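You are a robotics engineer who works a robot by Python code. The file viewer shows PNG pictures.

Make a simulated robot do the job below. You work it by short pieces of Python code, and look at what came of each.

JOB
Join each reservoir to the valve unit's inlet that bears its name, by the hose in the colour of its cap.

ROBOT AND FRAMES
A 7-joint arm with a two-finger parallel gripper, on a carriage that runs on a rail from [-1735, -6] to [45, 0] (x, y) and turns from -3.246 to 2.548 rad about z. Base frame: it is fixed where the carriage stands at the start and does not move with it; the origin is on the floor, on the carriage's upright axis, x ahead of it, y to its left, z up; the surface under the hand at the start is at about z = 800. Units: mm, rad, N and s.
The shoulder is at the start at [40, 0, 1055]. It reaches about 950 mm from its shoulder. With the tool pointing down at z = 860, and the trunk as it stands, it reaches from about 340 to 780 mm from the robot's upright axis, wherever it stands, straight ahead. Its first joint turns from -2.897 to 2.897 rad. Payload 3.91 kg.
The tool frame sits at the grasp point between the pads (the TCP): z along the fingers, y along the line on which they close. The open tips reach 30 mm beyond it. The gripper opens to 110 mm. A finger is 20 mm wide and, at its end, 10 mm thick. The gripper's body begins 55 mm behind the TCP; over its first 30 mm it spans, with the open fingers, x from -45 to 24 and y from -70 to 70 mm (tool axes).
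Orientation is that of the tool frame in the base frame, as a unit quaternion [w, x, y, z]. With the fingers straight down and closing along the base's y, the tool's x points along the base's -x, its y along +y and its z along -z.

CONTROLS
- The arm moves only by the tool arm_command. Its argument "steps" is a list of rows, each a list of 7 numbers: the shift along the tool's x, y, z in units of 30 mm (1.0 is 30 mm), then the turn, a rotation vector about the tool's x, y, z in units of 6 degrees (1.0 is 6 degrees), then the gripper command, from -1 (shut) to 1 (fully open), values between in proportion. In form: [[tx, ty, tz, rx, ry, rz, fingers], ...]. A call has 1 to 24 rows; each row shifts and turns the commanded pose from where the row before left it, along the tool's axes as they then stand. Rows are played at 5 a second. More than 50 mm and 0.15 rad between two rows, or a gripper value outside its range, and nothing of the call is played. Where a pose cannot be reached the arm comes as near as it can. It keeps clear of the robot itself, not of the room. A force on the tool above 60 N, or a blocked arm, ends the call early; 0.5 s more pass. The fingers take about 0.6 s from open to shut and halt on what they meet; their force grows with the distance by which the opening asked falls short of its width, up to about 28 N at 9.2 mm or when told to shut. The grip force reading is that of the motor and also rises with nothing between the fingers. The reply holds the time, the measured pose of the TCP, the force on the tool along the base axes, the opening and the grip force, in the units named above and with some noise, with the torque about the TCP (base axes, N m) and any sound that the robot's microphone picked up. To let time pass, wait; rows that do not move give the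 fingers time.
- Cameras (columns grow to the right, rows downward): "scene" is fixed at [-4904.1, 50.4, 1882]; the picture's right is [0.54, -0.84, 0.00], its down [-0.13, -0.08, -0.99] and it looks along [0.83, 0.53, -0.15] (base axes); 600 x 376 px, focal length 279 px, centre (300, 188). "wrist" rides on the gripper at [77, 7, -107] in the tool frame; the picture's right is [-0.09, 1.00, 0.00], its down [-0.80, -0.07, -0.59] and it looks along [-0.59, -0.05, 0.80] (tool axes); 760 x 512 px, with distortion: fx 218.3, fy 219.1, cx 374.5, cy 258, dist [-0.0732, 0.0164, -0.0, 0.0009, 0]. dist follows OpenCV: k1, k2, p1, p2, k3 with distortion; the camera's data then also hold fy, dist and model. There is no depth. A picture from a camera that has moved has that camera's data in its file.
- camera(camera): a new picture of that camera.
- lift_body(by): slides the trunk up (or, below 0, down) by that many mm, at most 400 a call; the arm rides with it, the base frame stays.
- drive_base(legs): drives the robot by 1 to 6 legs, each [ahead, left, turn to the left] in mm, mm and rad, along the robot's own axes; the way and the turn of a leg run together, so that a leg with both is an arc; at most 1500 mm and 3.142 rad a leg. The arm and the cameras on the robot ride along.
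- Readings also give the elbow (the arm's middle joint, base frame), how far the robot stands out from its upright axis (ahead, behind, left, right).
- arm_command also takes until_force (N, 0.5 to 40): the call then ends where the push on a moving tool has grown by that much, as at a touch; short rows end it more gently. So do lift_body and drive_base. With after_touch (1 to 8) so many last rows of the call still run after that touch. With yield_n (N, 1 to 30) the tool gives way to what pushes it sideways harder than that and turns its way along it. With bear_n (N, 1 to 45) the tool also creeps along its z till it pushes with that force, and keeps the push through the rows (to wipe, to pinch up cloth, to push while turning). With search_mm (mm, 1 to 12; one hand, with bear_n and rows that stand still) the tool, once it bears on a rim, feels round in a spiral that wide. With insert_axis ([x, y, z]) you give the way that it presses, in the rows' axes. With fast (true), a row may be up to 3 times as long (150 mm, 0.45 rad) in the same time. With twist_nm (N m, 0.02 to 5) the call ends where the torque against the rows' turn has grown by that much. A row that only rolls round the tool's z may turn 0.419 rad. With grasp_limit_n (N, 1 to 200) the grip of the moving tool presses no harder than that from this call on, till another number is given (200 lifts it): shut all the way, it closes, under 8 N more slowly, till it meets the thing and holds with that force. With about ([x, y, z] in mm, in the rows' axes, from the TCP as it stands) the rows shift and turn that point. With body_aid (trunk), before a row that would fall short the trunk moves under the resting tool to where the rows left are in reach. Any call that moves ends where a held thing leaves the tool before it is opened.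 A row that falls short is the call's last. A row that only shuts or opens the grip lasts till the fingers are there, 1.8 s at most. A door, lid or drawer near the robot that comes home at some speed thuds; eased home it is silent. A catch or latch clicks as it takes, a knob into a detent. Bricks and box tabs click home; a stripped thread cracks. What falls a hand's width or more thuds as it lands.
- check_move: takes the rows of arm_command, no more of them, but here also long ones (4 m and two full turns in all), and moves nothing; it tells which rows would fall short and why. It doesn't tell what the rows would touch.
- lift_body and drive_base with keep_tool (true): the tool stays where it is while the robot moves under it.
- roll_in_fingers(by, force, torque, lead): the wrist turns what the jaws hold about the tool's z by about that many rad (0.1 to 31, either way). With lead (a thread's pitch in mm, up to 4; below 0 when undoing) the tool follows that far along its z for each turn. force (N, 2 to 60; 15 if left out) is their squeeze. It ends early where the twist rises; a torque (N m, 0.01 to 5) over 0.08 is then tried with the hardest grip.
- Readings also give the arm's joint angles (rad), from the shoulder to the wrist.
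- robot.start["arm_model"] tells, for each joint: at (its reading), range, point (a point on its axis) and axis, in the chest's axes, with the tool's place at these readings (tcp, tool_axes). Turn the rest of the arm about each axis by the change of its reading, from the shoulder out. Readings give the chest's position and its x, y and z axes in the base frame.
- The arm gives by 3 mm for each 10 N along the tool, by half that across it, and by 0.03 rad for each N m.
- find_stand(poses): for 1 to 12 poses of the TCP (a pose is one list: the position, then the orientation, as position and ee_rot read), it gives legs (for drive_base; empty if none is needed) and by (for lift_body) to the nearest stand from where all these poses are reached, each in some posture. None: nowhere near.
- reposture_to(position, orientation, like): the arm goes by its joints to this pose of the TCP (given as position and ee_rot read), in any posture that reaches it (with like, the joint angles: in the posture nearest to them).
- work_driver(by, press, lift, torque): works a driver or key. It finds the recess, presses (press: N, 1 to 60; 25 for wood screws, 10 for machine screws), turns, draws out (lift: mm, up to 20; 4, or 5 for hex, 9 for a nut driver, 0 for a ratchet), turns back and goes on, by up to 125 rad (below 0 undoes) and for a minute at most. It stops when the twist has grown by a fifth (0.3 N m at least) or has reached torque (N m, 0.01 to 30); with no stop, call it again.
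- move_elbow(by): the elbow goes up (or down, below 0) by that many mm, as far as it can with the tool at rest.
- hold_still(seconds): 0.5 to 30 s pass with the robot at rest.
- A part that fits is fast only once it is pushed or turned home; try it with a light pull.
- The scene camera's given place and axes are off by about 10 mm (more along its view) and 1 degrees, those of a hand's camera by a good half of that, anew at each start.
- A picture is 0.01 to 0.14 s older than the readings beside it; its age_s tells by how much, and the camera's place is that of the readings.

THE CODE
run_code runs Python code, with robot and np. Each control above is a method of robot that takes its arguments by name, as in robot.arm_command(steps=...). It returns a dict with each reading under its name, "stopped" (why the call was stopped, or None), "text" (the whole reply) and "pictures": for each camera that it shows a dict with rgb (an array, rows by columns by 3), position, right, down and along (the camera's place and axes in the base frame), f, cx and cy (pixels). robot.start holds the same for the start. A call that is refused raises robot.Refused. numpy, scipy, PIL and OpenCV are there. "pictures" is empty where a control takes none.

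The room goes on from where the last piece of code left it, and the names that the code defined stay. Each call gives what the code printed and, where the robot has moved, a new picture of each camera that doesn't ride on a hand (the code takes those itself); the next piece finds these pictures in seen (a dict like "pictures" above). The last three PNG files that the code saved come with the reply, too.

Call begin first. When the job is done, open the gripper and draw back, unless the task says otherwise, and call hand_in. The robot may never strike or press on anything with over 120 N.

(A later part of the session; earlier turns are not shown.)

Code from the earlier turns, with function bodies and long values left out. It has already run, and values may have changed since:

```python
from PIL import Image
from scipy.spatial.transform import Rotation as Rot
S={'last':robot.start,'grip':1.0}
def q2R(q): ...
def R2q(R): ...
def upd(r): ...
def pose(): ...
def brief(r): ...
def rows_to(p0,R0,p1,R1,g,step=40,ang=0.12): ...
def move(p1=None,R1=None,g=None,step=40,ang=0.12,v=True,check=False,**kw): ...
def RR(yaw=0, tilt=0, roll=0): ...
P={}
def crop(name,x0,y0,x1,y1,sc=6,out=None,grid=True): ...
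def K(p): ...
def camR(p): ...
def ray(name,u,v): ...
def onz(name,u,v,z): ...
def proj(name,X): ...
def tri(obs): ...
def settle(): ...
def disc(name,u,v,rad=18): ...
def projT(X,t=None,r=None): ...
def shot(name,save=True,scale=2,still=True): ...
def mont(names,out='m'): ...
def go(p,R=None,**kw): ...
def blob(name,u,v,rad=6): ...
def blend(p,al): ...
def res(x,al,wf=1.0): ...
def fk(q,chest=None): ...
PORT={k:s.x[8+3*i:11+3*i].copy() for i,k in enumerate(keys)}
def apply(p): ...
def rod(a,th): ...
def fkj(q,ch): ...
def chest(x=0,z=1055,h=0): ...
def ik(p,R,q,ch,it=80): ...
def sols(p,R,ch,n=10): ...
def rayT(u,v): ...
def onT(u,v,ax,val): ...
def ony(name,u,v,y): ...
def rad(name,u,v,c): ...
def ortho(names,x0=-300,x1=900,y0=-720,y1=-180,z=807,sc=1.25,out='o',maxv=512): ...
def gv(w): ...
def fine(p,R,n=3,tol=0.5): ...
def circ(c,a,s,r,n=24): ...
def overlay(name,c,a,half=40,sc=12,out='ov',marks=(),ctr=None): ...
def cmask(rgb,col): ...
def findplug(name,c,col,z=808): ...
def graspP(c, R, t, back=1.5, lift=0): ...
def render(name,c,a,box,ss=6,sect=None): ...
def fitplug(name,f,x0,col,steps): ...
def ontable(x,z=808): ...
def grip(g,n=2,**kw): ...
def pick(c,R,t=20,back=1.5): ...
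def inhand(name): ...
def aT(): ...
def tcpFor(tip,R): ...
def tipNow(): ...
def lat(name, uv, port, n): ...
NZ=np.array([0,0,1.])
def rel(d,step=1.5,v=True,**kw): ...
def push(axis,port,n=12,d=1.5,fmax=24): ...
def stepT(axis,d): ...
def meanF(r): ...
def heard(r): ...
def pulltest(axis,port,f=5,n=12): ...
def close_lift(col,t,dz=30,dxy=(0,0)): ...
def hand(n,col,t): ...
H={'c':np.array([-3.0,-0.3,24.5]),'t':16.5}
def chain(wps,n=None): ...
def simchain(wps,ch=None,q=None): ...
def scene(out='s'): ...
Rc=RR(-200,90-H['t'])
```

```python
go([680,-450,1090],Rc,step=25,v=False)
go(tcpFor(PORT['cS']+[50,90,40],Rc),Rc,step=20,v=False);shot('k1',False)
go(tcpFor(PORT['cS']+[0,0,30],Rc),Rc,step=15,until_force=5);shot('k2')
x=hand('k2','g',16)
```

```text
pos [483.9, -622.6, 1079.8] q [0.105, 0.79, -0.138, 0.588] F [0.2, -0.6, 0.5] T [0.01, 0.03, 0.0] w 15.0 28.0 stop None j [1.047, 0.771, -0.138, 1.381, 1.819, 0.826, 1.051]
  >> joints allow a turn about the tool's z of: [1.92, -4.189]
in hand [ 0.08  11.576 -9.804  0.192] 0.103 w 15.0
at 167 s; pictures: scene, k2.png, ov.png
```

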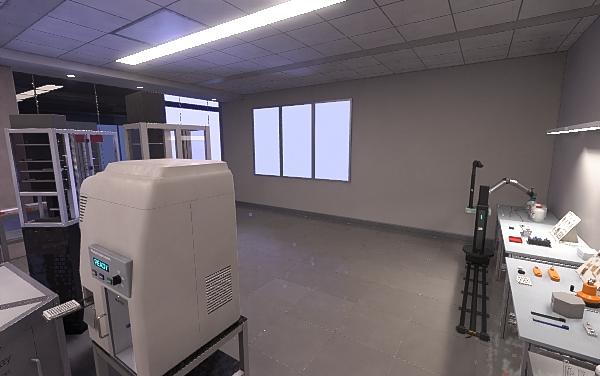

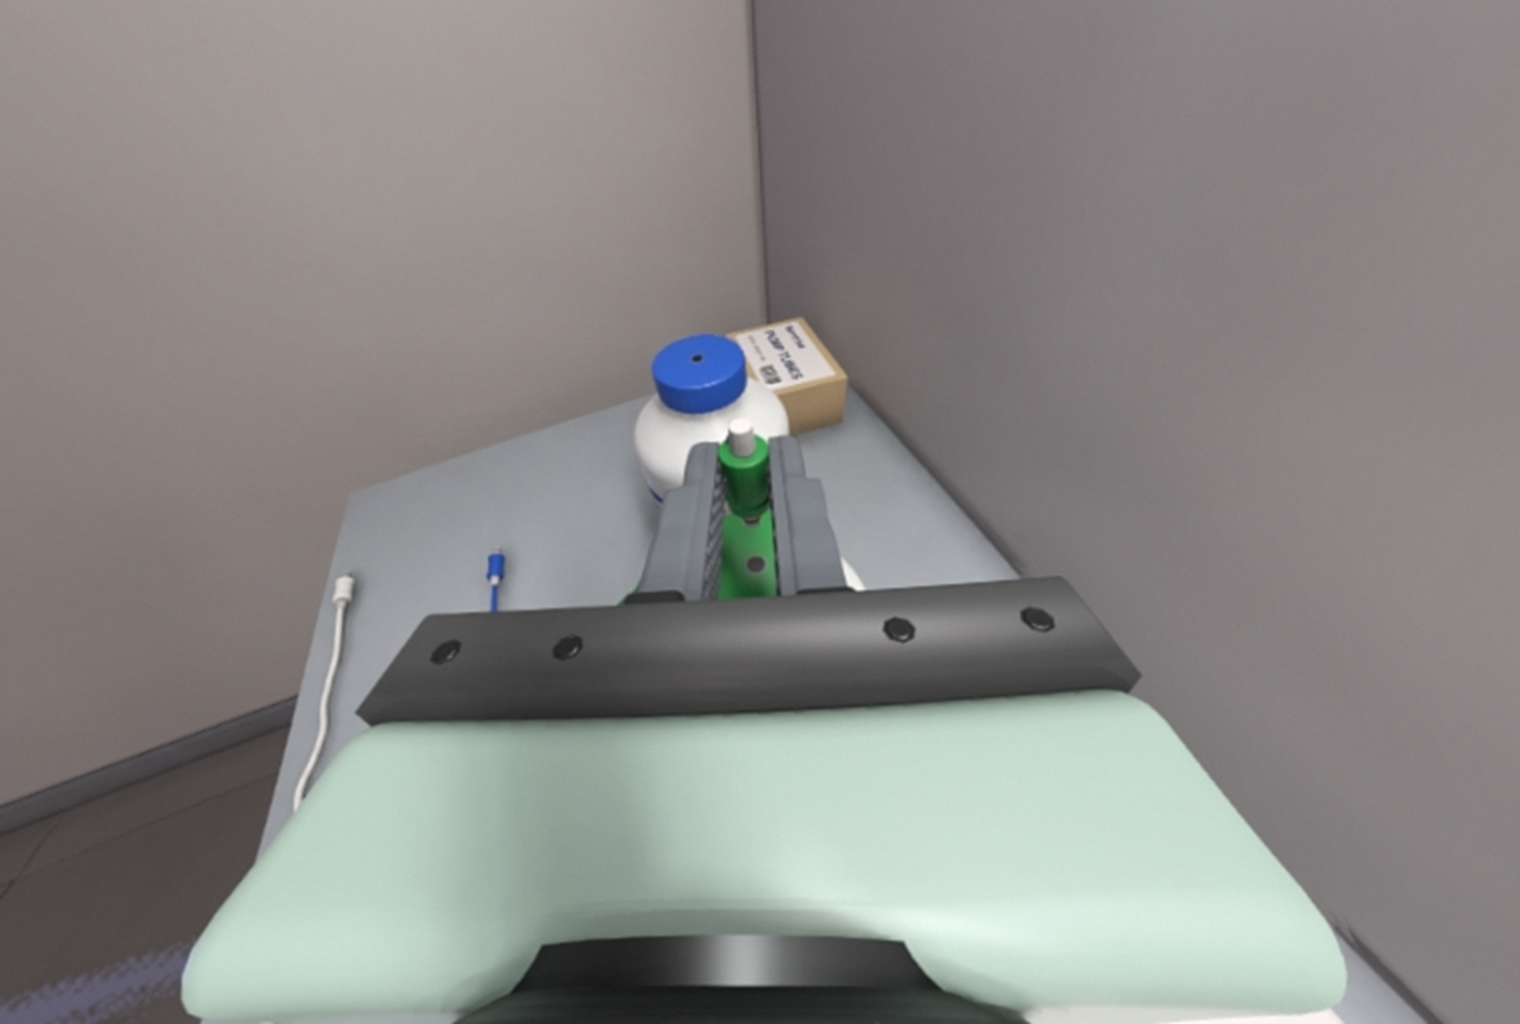

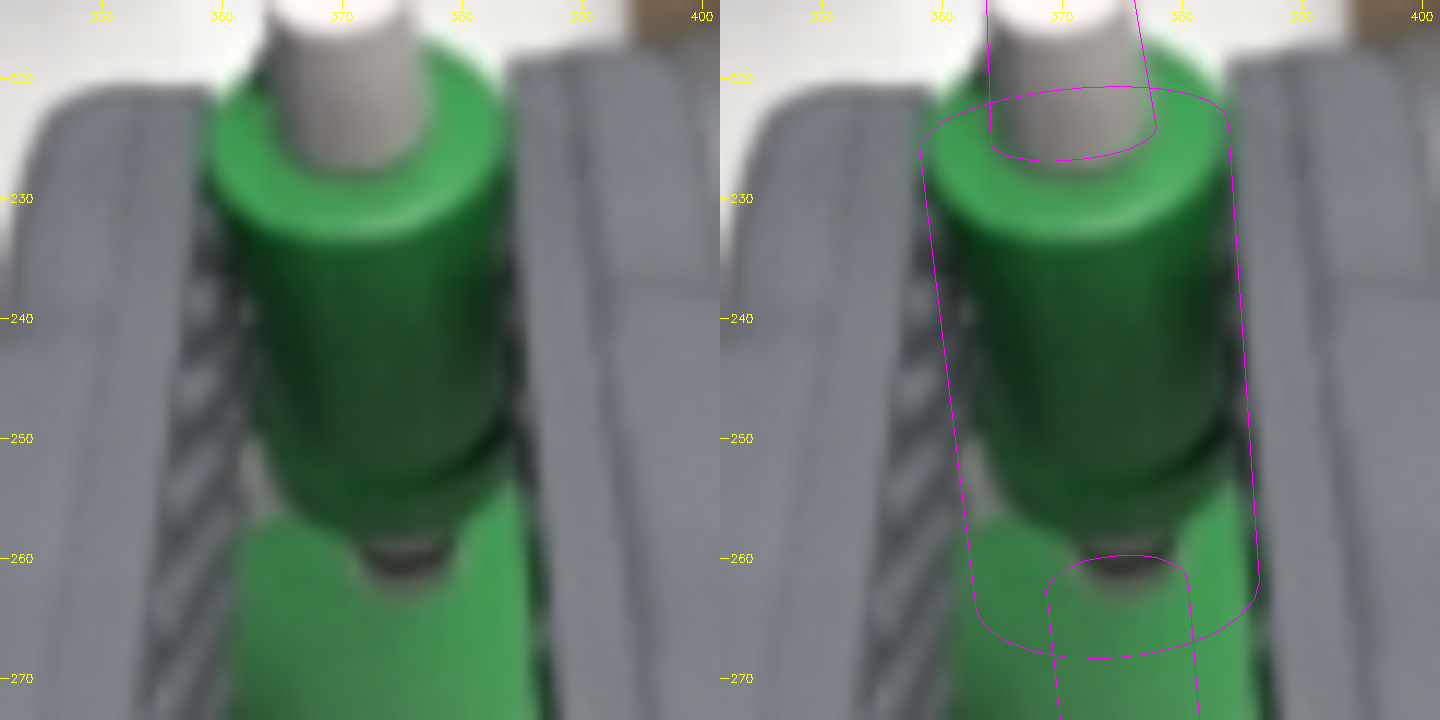

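```python
def showH(n,marks=(),out='ov'):
    p=P[n];overlay(n,p['bp']+p['bR']@H['c'],p['bR']@aT(),half=36,sc=10,marks=marks,ctr=p['bp']+p['bR']@(H['c']+20*aT()),out=out)
def servo(key,nrm,gap,R,name,guess=None):
    X=PORT[key] if guess is None else guess
    shot(name,False)
    uv=blob(name,*proj(name,X)[0],6);uv=blob(name,*uv,6)
    X,d=lat(name,uv,PORT[key],nrm);print('hole',np.round(uv,1),X.round(1),'rel port',(X-PORT[key]).round(1),'from tip',d.round(1))
    return X,d
X,d=servo('cS',NZ,30,Rc,'i1')
tgt=pose()[0]+d+[0,0,16];move(tgt,Rc,step=4,until_force=4,v=False);print(fine(tgt,Rc,n=2))
X,d=servo('cS',NZ,16,Rc,'i2',X)
showH('i2',[X])
```

```text
hole [377.  281.8] [ 504.1 -628.4 1013.6] rel port [-0.9  0.4  0. ] from tip [ -1.3   1.4 -29.2]
[-1.1  1.2 -0.5]
hole [376.7 269.9] [ 504.6 -627.6 1013.6] rel port [-0.4  1.2  0. ] from tip [  1.6  -0.5 -15. ]
at 171 s; pictures: scene, ov.png
```

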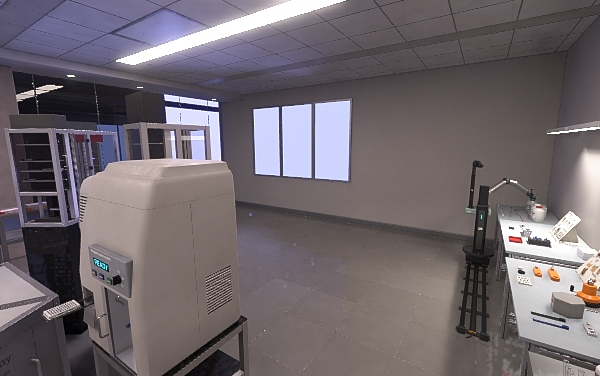

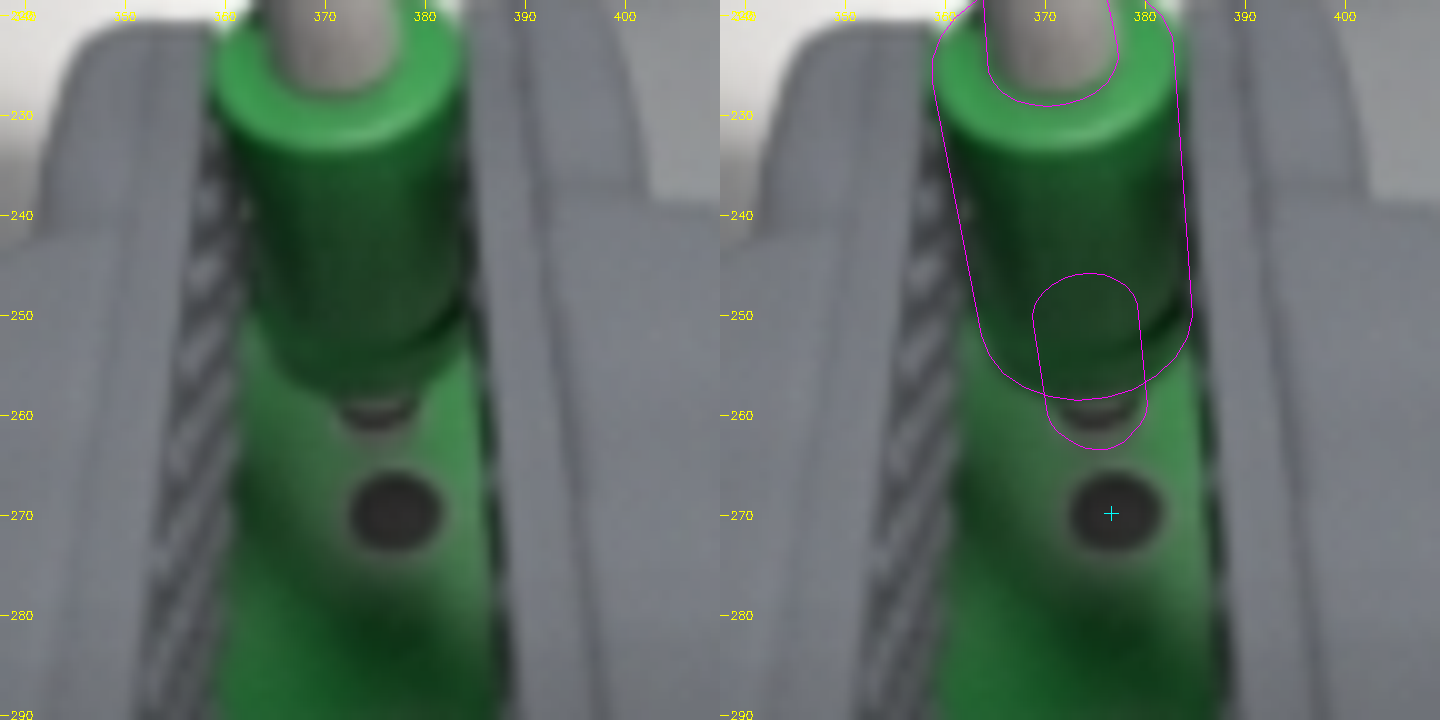

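```python
rel([1.8,-0.6,-8],step=2,until_force=4,v=False);settle()
print('tip',(tipNow()-X).round(1))
d=X-tipNow()
rel([d[0]*.6,d[1]*.6,-3],until_force=4,v=False);settle();print('tip',(tipNow()-X).round(1))
r=rel([0,0,-18],until_force=4)
shot('i3',False);print('tip',(tipNow()-X).round(1));showH('i3',[X])
```

```text
tip [-0.4 -0.2  5.6]
tip [ 0.5 -0.5  4.6]
pos [484.1, -622.0, 1043.8] q [0.108, 0.787, -0.14, 0.59] F [0.2, -0.2, -0.3] T [-0.03, -0.02, -0.01] w 15.0 27.9 stop stopped in row 10: the force on the tool changed by as much as was asked; the commanded pose now lies on the row's line, as far along as the tool got j [1.058, 0.815, -0.117, 1.414, 1.904, 0.829, 0.934]
  >> joints allow a turn about the tool's z of: [2.094, -4.712]
  >> stopped in row 10: the force on the tool changed by as much as was asked; the commanded pose now lies on the row's line, as far along as the tool got
tip [ 1.  -2.2 -7. ]
at 177 s; pictures: scene, ov.png
```

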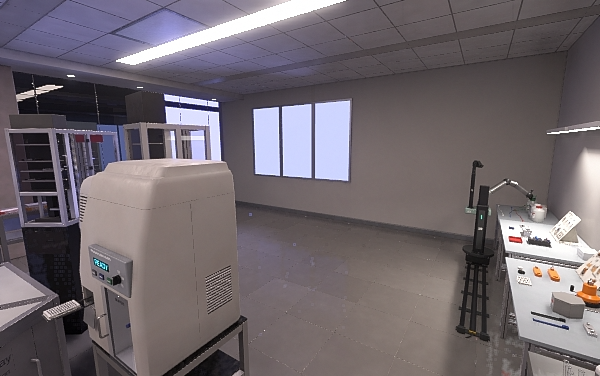

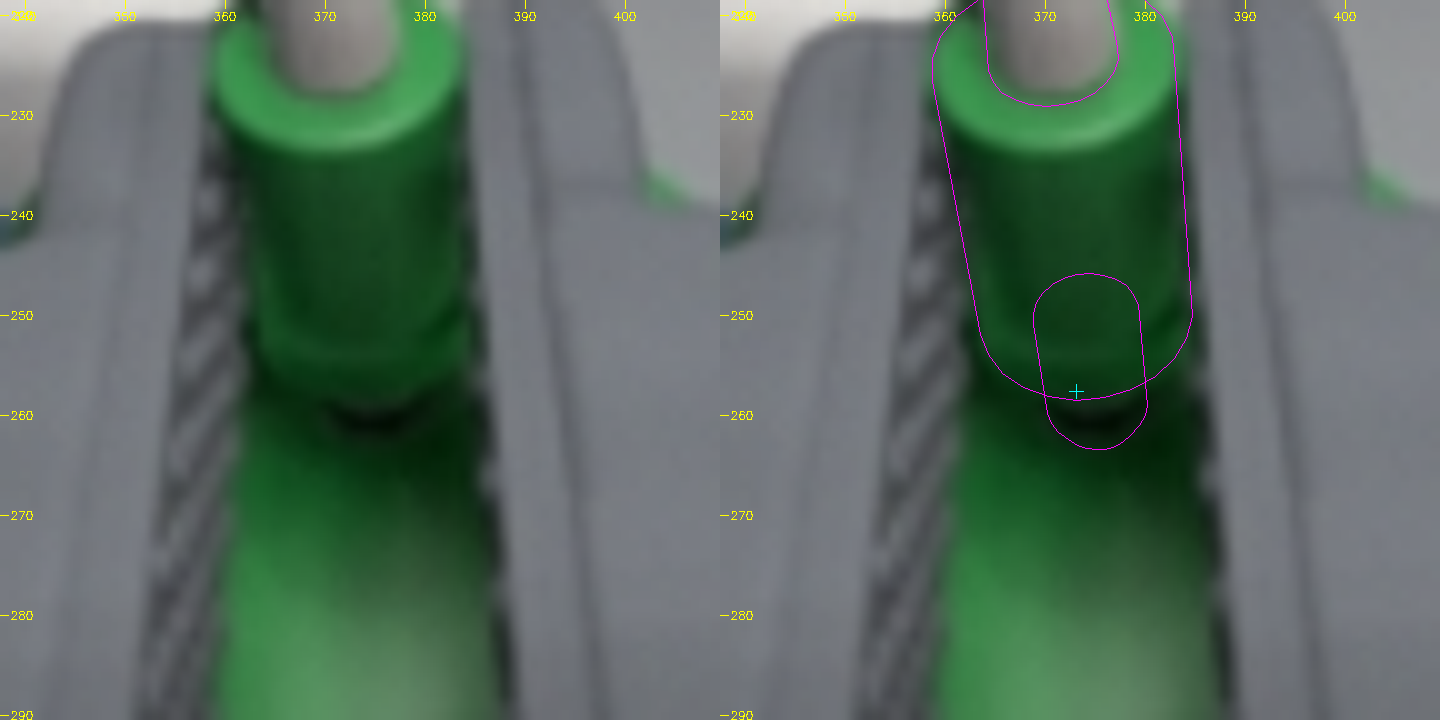

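```python
def push(axis,port,n=16,d=1.5,fmax=22,fend=16):
    axis=np.array(axis,float);F=np.zeros(3);snap=False;k=0
    for i in range(n):
        Fl=F-(F@axis)*axis;c=Fl*0.2 if np.linalg.norm(Fl)>1.5 else 0*Fl
        c=c*min(1,0.8/max(np.linalg.norm(c),1e-9))
        r=stepT(axis*d+c,1);F=meanF(r)
        print(i,(tipNow()-port).round(1),F.round(1),r['grip_width'],heard(r))
        k+=snap
        snap|=any('heard' in h for h in heard(r))
        if abs(F@axis)>fmax or r['stopped'] or (snap and k>=1 and abs(F@axis)>fend): break
    return snap
if push([0,0,-1],X): pulltest([0,0,-1],X,f=4)
```

```text
0 [ 1.  -2.2 -6.9] [ 1.3 -1.7  1.7] 15.0 []
1 [ 1.1 -2.3 -7.2] [ 0.2 -0.6  4.2] 15.0 []
2 [ 1.7 -1.8 -8. ] [ 0.3 -0.2  3. ] 15.0 []
3 [  0.8  -1.  -10.6] [ 0.3 -0.3  3.6] 15.0 []
4 [  0.7  -0.9 -11. ] [-0.1 -0.3  5.1] 15.0 []
5 [  0.7  -1.6 -11.4] [ 0.2 -0.1  6.6] 15.0 []
6 [  1.6  -0.1 -12.4] [-0.1 -0.3  8.4] 15.0 []
7 [  1.6  -0.1 -12.6] [ 0.4 -0.3  9.7] 15.0 []
8 [  0.5  -1.5 -12.3] [-0.1 -0.3 11. ] 15.0 []
9 [  1.2  -2.2 -15.6] [ 0.  -0.5  9.6] 15.0 ['heard: snap']
10 [ -0.5  -1.5 -16.5] [-0.2 -0.2 10. ] 15.0 []
11 [ -0.5  -1.4 -16.6] [-0.1  0.1 12.7] 15.0 []
12 [ -0.6  -1.4 -16.6] [-0.1 -0.1 14.4] 15.0 []
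13 [ -0.5  -1.5 -16.6] [-0.  -0.5 16.4] 15.0 []
 pull [ -0.5  -1.5 -16.6] [-0.2 -0.5 14.3] []
 pull [ -0.5  -1.6 -16.7] [ 0.3 -0.3 12.6] []
 pull [ -0.5  -1.5 -16.6] [ 0.2 -0.4  9.4] []
 pull [ -0.6  -1.4 -16.6] [ 0.1 -0.   7.3] []
 pull [ -0.6  -1.4 -16.6] [ 0.2 -0.5  4.5] []
 pull [ -0.6  -1.3 -16.6] [ 0.3 -0.7  1.6] []
 pull [ -0.7  -1.5 -16.5] [0.1 0.  0.7] []
 pull [ -0.7  -1.4 -16.5] [-0.1  0.2 -2.8] []
 pull [  0.1  -2.  -16.6] [ 1.1 -1.7 -7.6] []
held [  0.3  -2.1 -16.3] [ 0.5 -2.4 -0.2]
at 201 s; pictures: scene
```

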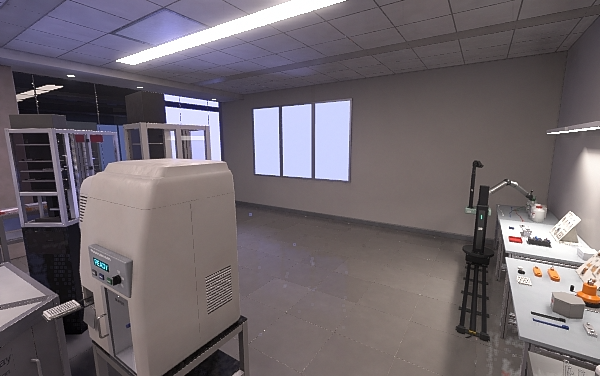

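```python
def release_cap():
    grip(gv(30),3);p,R=pose()
    r=move(p-R[:,2]*35+[0,0,5],R,step=7,until_force=3,v=False)
    if r['stopped']: brief(r);return
    r=move(p-R[:,2]*80+[0,0,40],R,step=15,until_force=4)
release_cap();shot('k1')
```

```text
pos [413.2, -594.7, 1096.2] q [0.107, 0.789, -0.142, 0.588] F [-0.9, -0.1, 0.3] T [-0.03, 0.04, -0.02] w 30.2 0.0 stop None j [1.122, 0.623, -0.147, 1.611, 1.822, 0.906, 0.96]
  >> joints allow a turn about the tool's z of: [2.094, -4.014]
at 207 s; pictures: scene, k1.png
```

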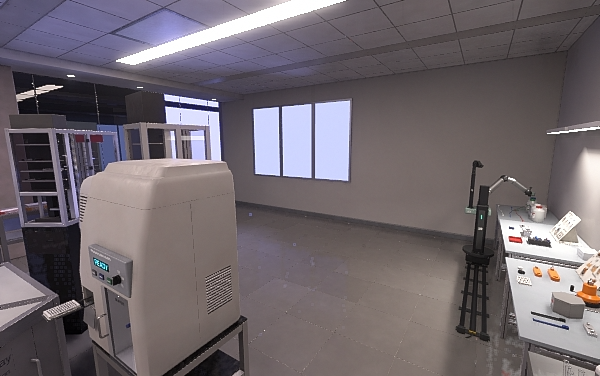

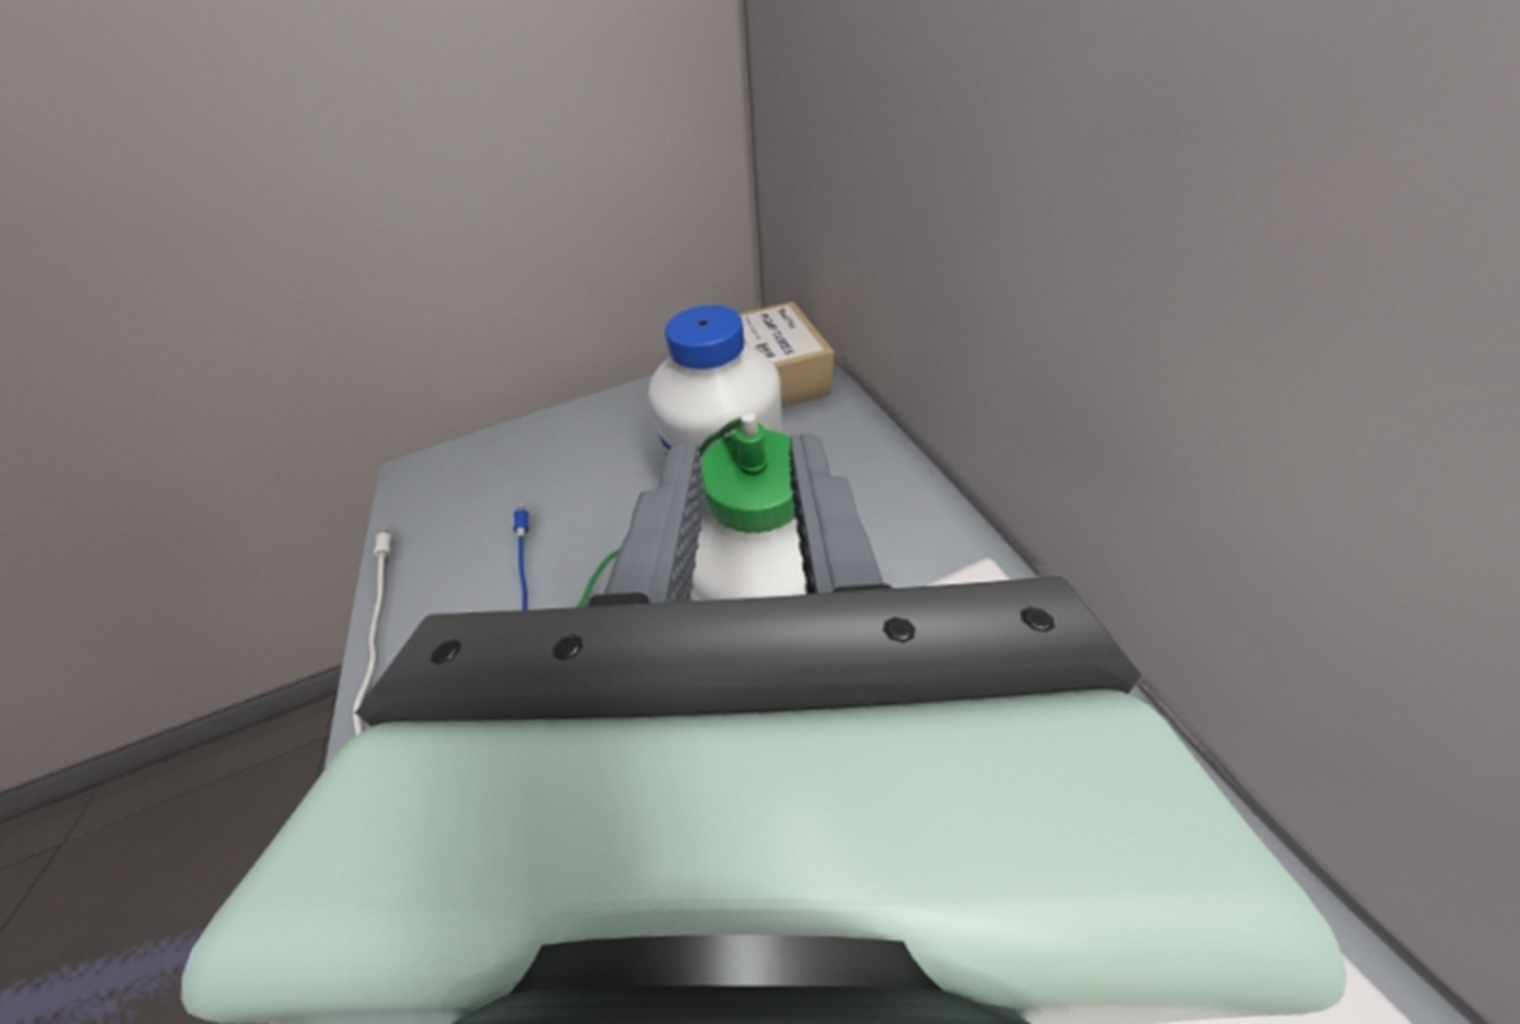

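```python
go([380,-460,1140],RR(-180,20),v=False)
go([420,-420,1130],RR(-90,0),g=1);shot('j2')
ortho(['j2'])
```

```text
pos [419.4, -420.2, 1130.0] q [-0.001, 0.706, 0.708, -0.001] F [0.5, 0.1, -0.1] T [0.02, 0.01, 0.02] w 109.8 0.2 stop None j [0.675, 0.482, -0.243, 1.316, 0.115, 1.358, 0.654]
  >> joints allow a turn about the tool's z of: [2.793, -4.363]
at 213 s; pictures: scene, j2.png, o.png
```

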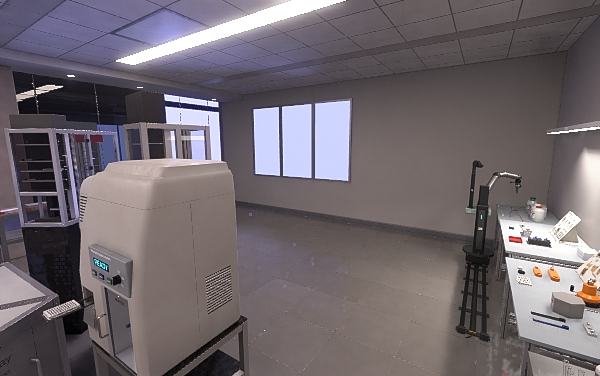

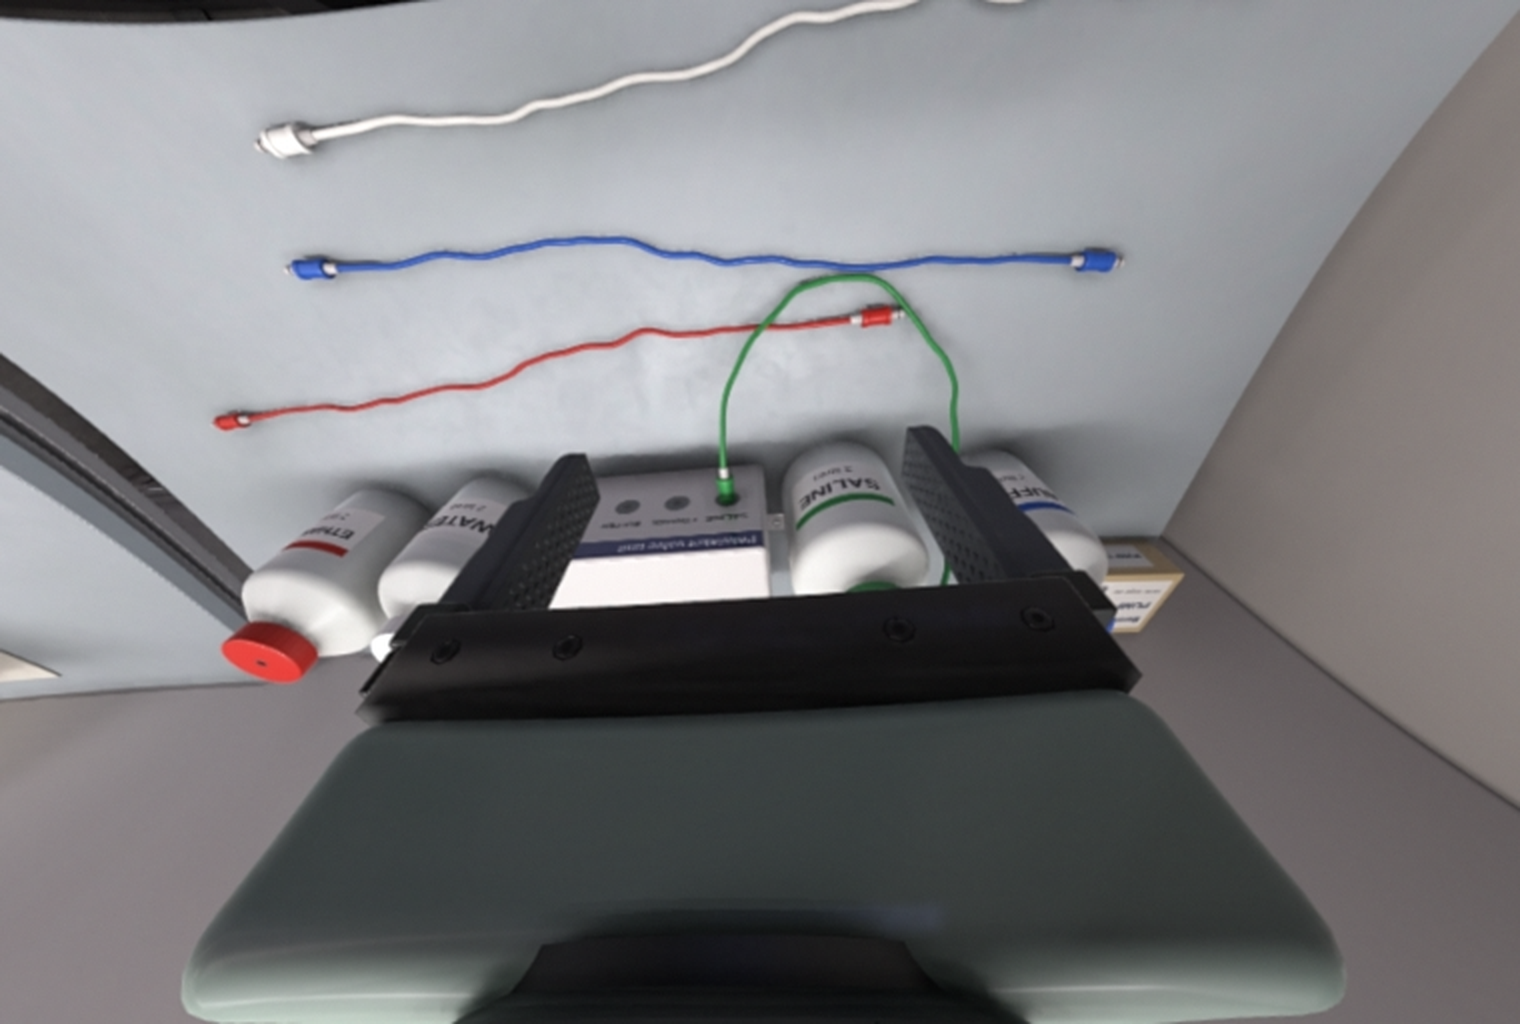

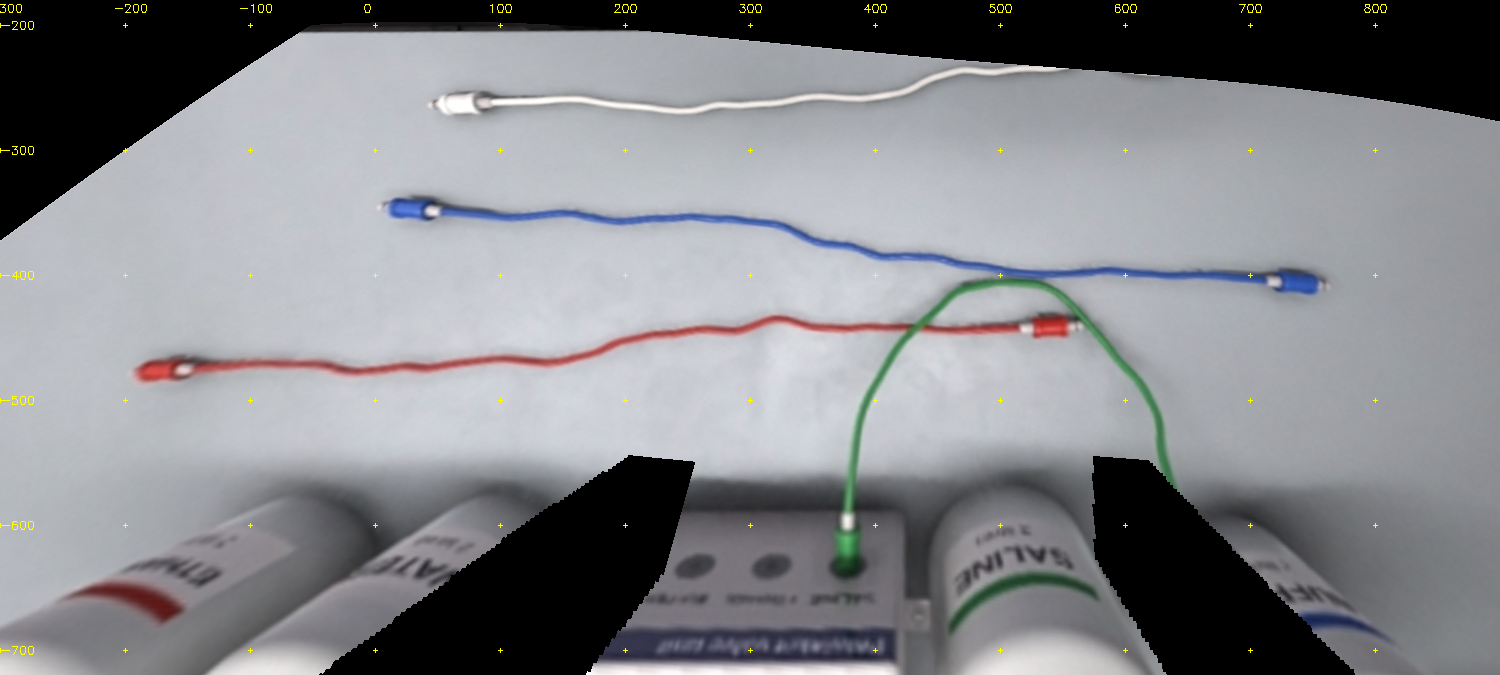

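```python
go([200,-430,1130],RR(-150,-5),g=gv(36),v=False)
r=upd(robot.drive_base(legs=[[-300,0,0]]));print(r['text'])
R=RR(-178,-15)
go(graspP([-165,-475,808],R,15,lift=150),R,v=False)
go(graspP([-165,-475,808],R,15,lift=45),R,until_force=5)
shot('p1',False)
x,e=fitplug('p1',lambda x:ontable(x,809),[-165,-475,182],'r',[2,2,4]);print(x,e)
overlay('p1',*ontable(x,809),half=32,sc=11)
```

```text
clock: 217.5
position: [-97.4, -431.4, 1130.5]
ee_rot: [0.013, 0.964, 0.262, -0.043]
wrist_force: [-0.8, -0.4, 0.0]
ft_torque: [0.02, 0.01, -0.03]
grip_width: 35.9
grasp_force: 0.0
joint angles: [0.698, 0.204, -0.553, 1.742, 0.021, 1.206, 1.368]
elbow: [-189.6, -84.0, 1421.3]
trunk travel left (down, up): [-501.0, 89.0]
robot x, y, heading: [-296.9, -4.3, 0.004]
stands out: [554.0, 1646.0, 220.0, 488.0]
chest position: [-298.7, -1.6, 1055.6]
chest axes: [[1.0, 0.0015, 0.0001], [-0.0015, 1.0, 0.0], [-0.0001, 0.0, 1.0]]
pos [-156.8, -474.0, 877.2] q [0.001, 0.991, 0.014, -0.13] F [0.4, 0.4, -1.0] T [0.01, 0.0, 0.01] w 35.9 0.1 stop None j [0.806, 0.709, -0.581, 1.88, 0.176, 0.721, 1.695]
  >> joints allow a turn about the tool's z of: [2.094, -5.585]
[-165.898 -474.486  183.359] 0.09868524471835628
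at 225 s; pictures: scene, ov.png
```

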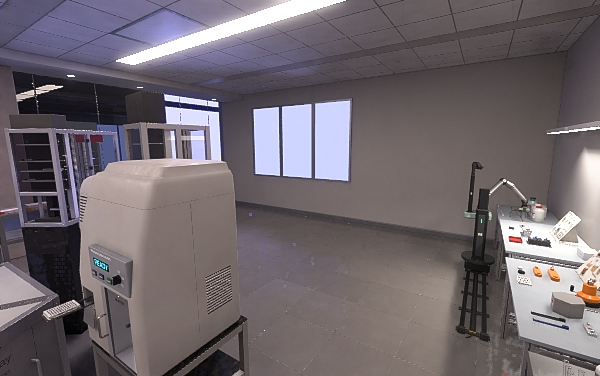

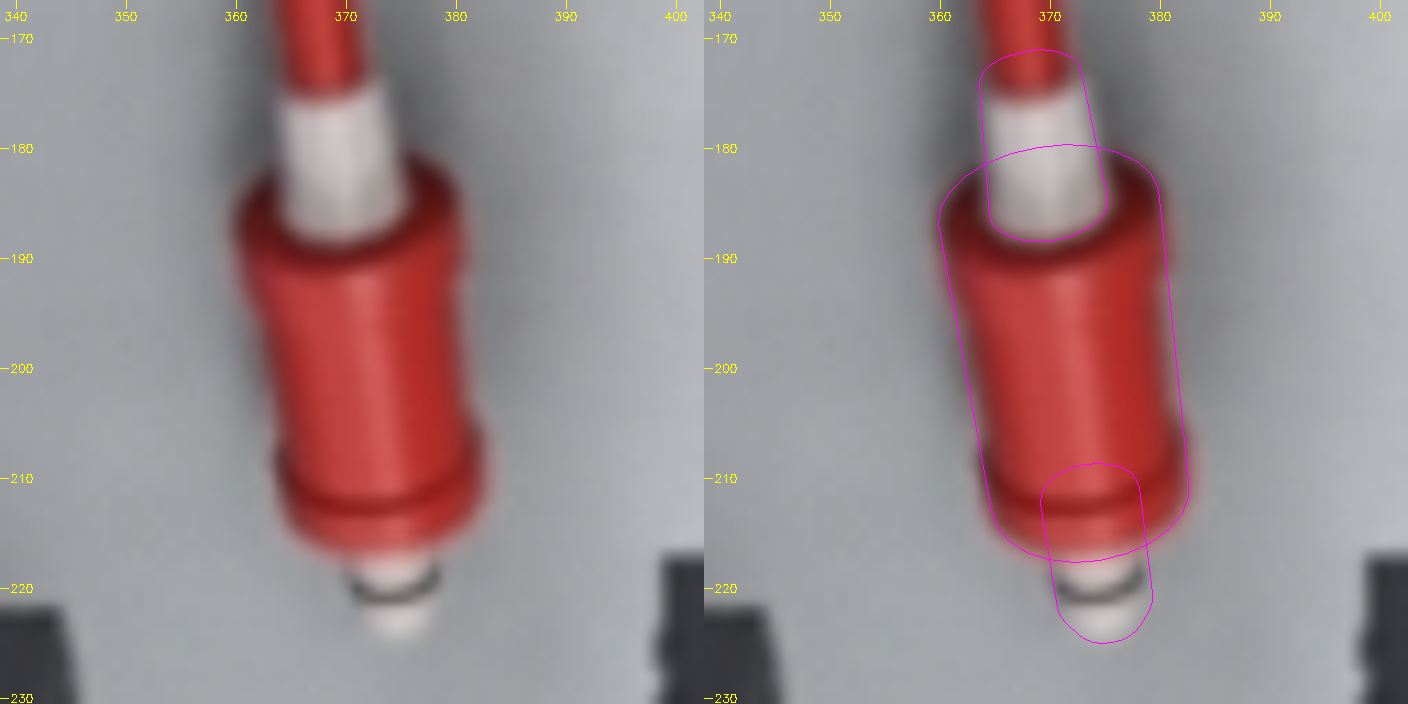

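```python
R=RR(-177,-15)
pick([-165.6,-474.5,808],R,15)
xh=close_lift('r',15)
go([-260,-460,950],RR(-177,0),step=10,until_force=4)
go([-310,-455,1020],RR(-180,30),step=10,until_force=4)
shot('k1')
```

```text
err [ 0.1 -0.3 -0.2]
pos [-157.7, -475.2, 831.2] q [0.004, 0.991, 0.022, -0.134] F [0.0, -0.5, 0.1] T [-0.03, 0.0, -0.02] w 35.9 0.1 stop stopped in row 8: the force on the tool changed by as much as was asked; the commanded pose now lies on the row's line, as far along as the tool got j [0.852, 0.791, -0.52, 1.881, 0.178, 0.623, 1.702]
  >> joints allow a turn about the tool's z of: [2.094, -5.76]
  >> stopped in row 8: the force on the tool changed by as much as was asked; the commanded pose now lies on the row's line, as far along as the tool got
vs planned [-0.  -1.1 -0.9]
grip 14.8 28.3 [-0.2, 0.2, -0.2]
in hand [-1.391 22.834 16.952 -0.3  ] 0.13 w 14.8
pos [-259.1, -460.1, 950.2] q [-0.001, 1.0, 0.024, 0.0] F [-1.1, -0.1, -0.4] T [-0.02, -0.01, 0.0] w 14.8 27.9 stop None j [1.176, 0.445, -0.48, 1.983, 0.286, 0.78, 1.272]
  >> joints allow a turn about the tool's z of: [2.443, -5.061]
pos [-309.9, -454.4, 1020.6] q [0.002, 0.966, 0.004, 0.257] F [0.2, -0.5, -0.8] T [-0.01, 0.04, 0.03] w 14.8 27.6 stop None j [1.611, 0.396, -0.351, 1.88, 0.668, 1.196, 0.834]
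  >> joints allow a turn about the tool's z of: [2.269, -4.014]
at 246 s; pictures: scene, ov.png, k1.png
```

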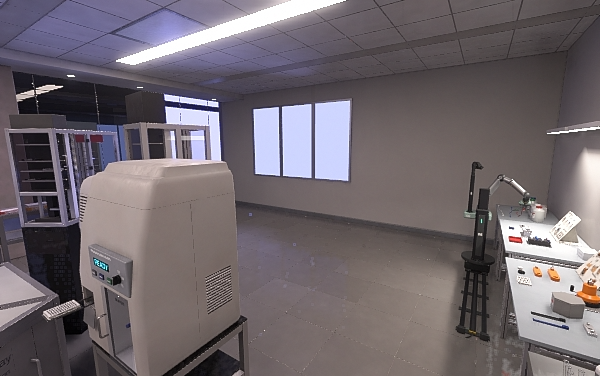

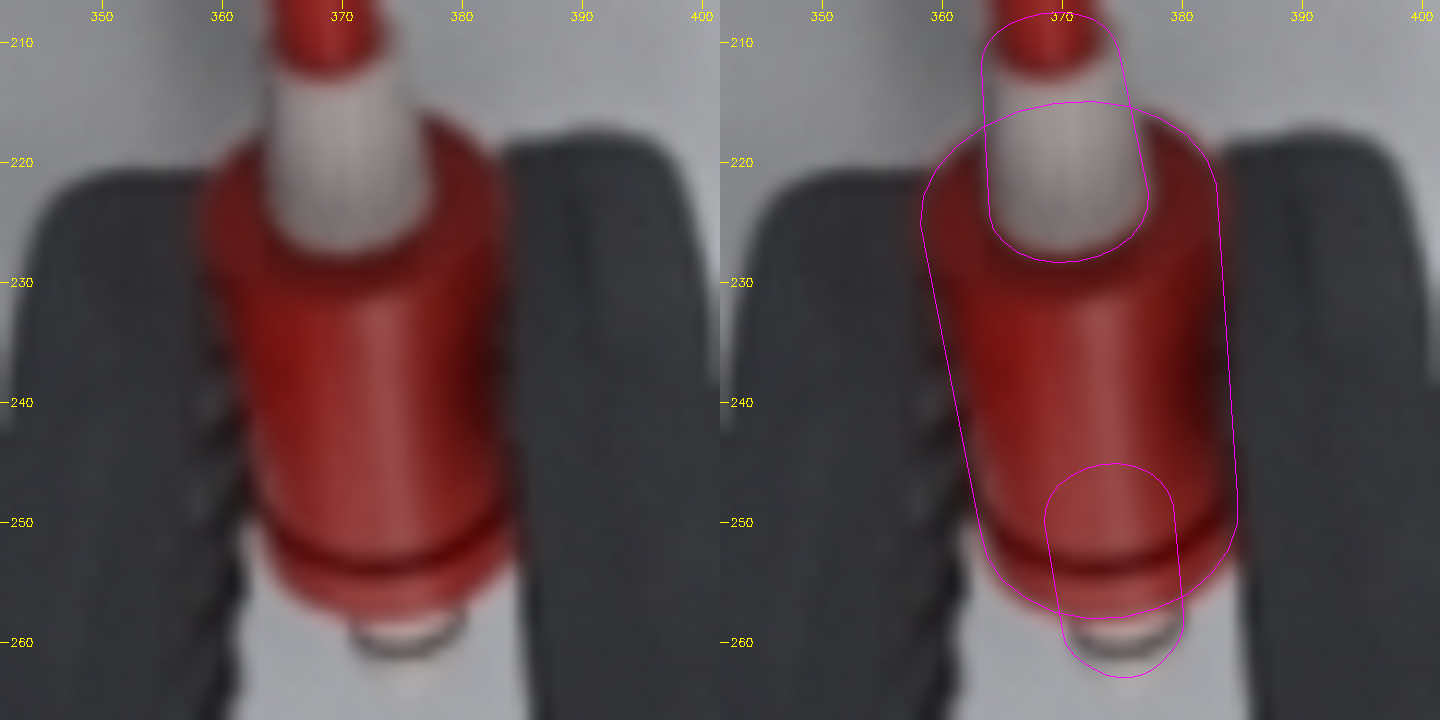

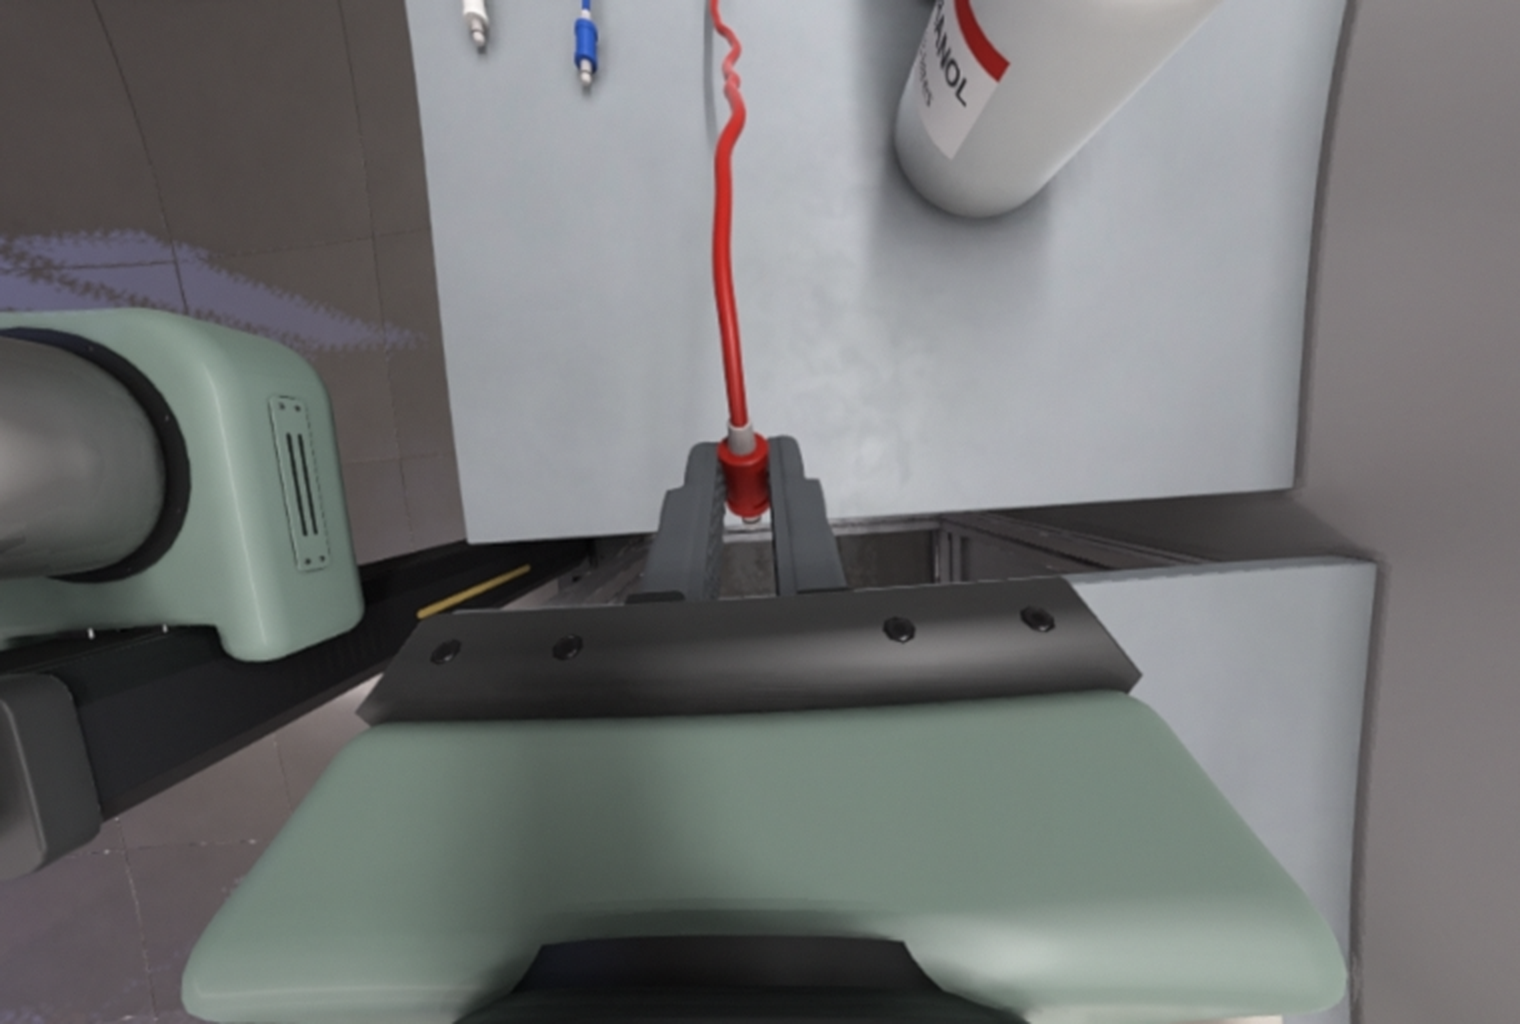

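```python
H={'c':np.array([-1.9,-0.3,23.5]),'t':15.3}
go([-290,-470,1070],RR(-190,70),step=10,ang=.08)
shot('k1')
```

```text
pos [-290.7, -469.1, 1067.6] q [0.051, 0.813, -0.072, 0.575] F [-0.4, 0.8, 0.0] T [0.0, 0.03, 0.01] w 14.8 27.8 stop None j [1.854, 0.508, -0.239, 1.892, 1.192, 1.604, 0.675]
  >> joints allow a turn about the tool's z of: [2.269, -3.665]
at 249 s; pictures: scene, k1.png
```

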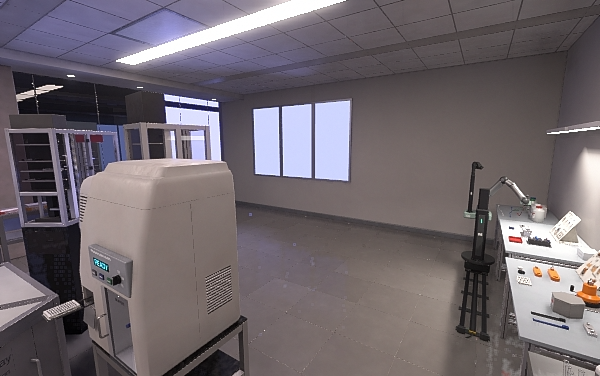

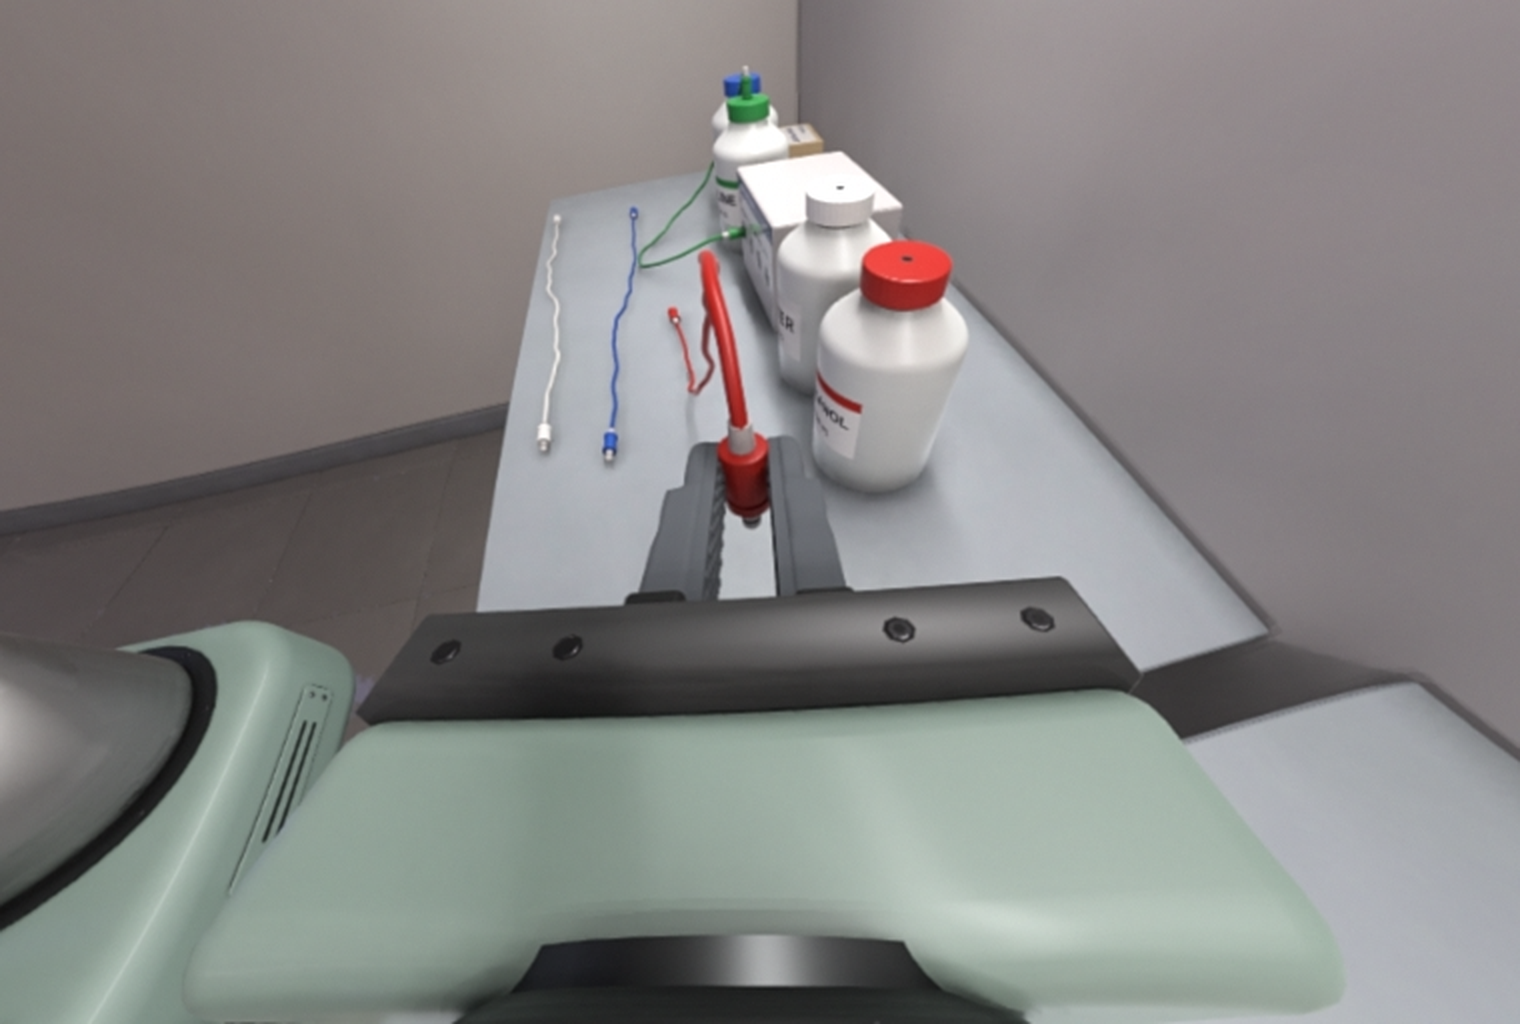

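```python
print('far plug',onz('k1',336.5,157,808))
Rc=RR(-200,90-H['t'])
go(tcpFor(PORT['cE']+[-70,130,45],Rc),Rc,step=20,v=False)
go(tcpFor(PORT['cE']+[0,0,30],Rc),Rc,step=15,until_force=4);shot('k2')
X,d=servo('cE',NZ,30,Rc,'i1');showH('i1',[X,PORT['cE']])
```

```text
far plug [ 282.33  -451.303  808.   ]
pos [-77.3, -628.4, 1077.2] q [0.105, 0.783, -0.14, 0.597] F [-0.6, 0.0, -0.7] T [0.01, 0.04, -0.02] w 14.8 28.2 stop None j [1.541, 0.649, -0.054, 1.623, 1.599, 1.162, 0.922]
  >> joints allow a turn about the tool's z of: [2.094, -3.84]
hole [386. 280.] [ -59.3 -642.6 1013. ] rel port [-2.4 -6.2  0. ] from tip [ -1.6  -7.  -29.7]
at 259 s; pictures: scene, k2.png, ov.png
```

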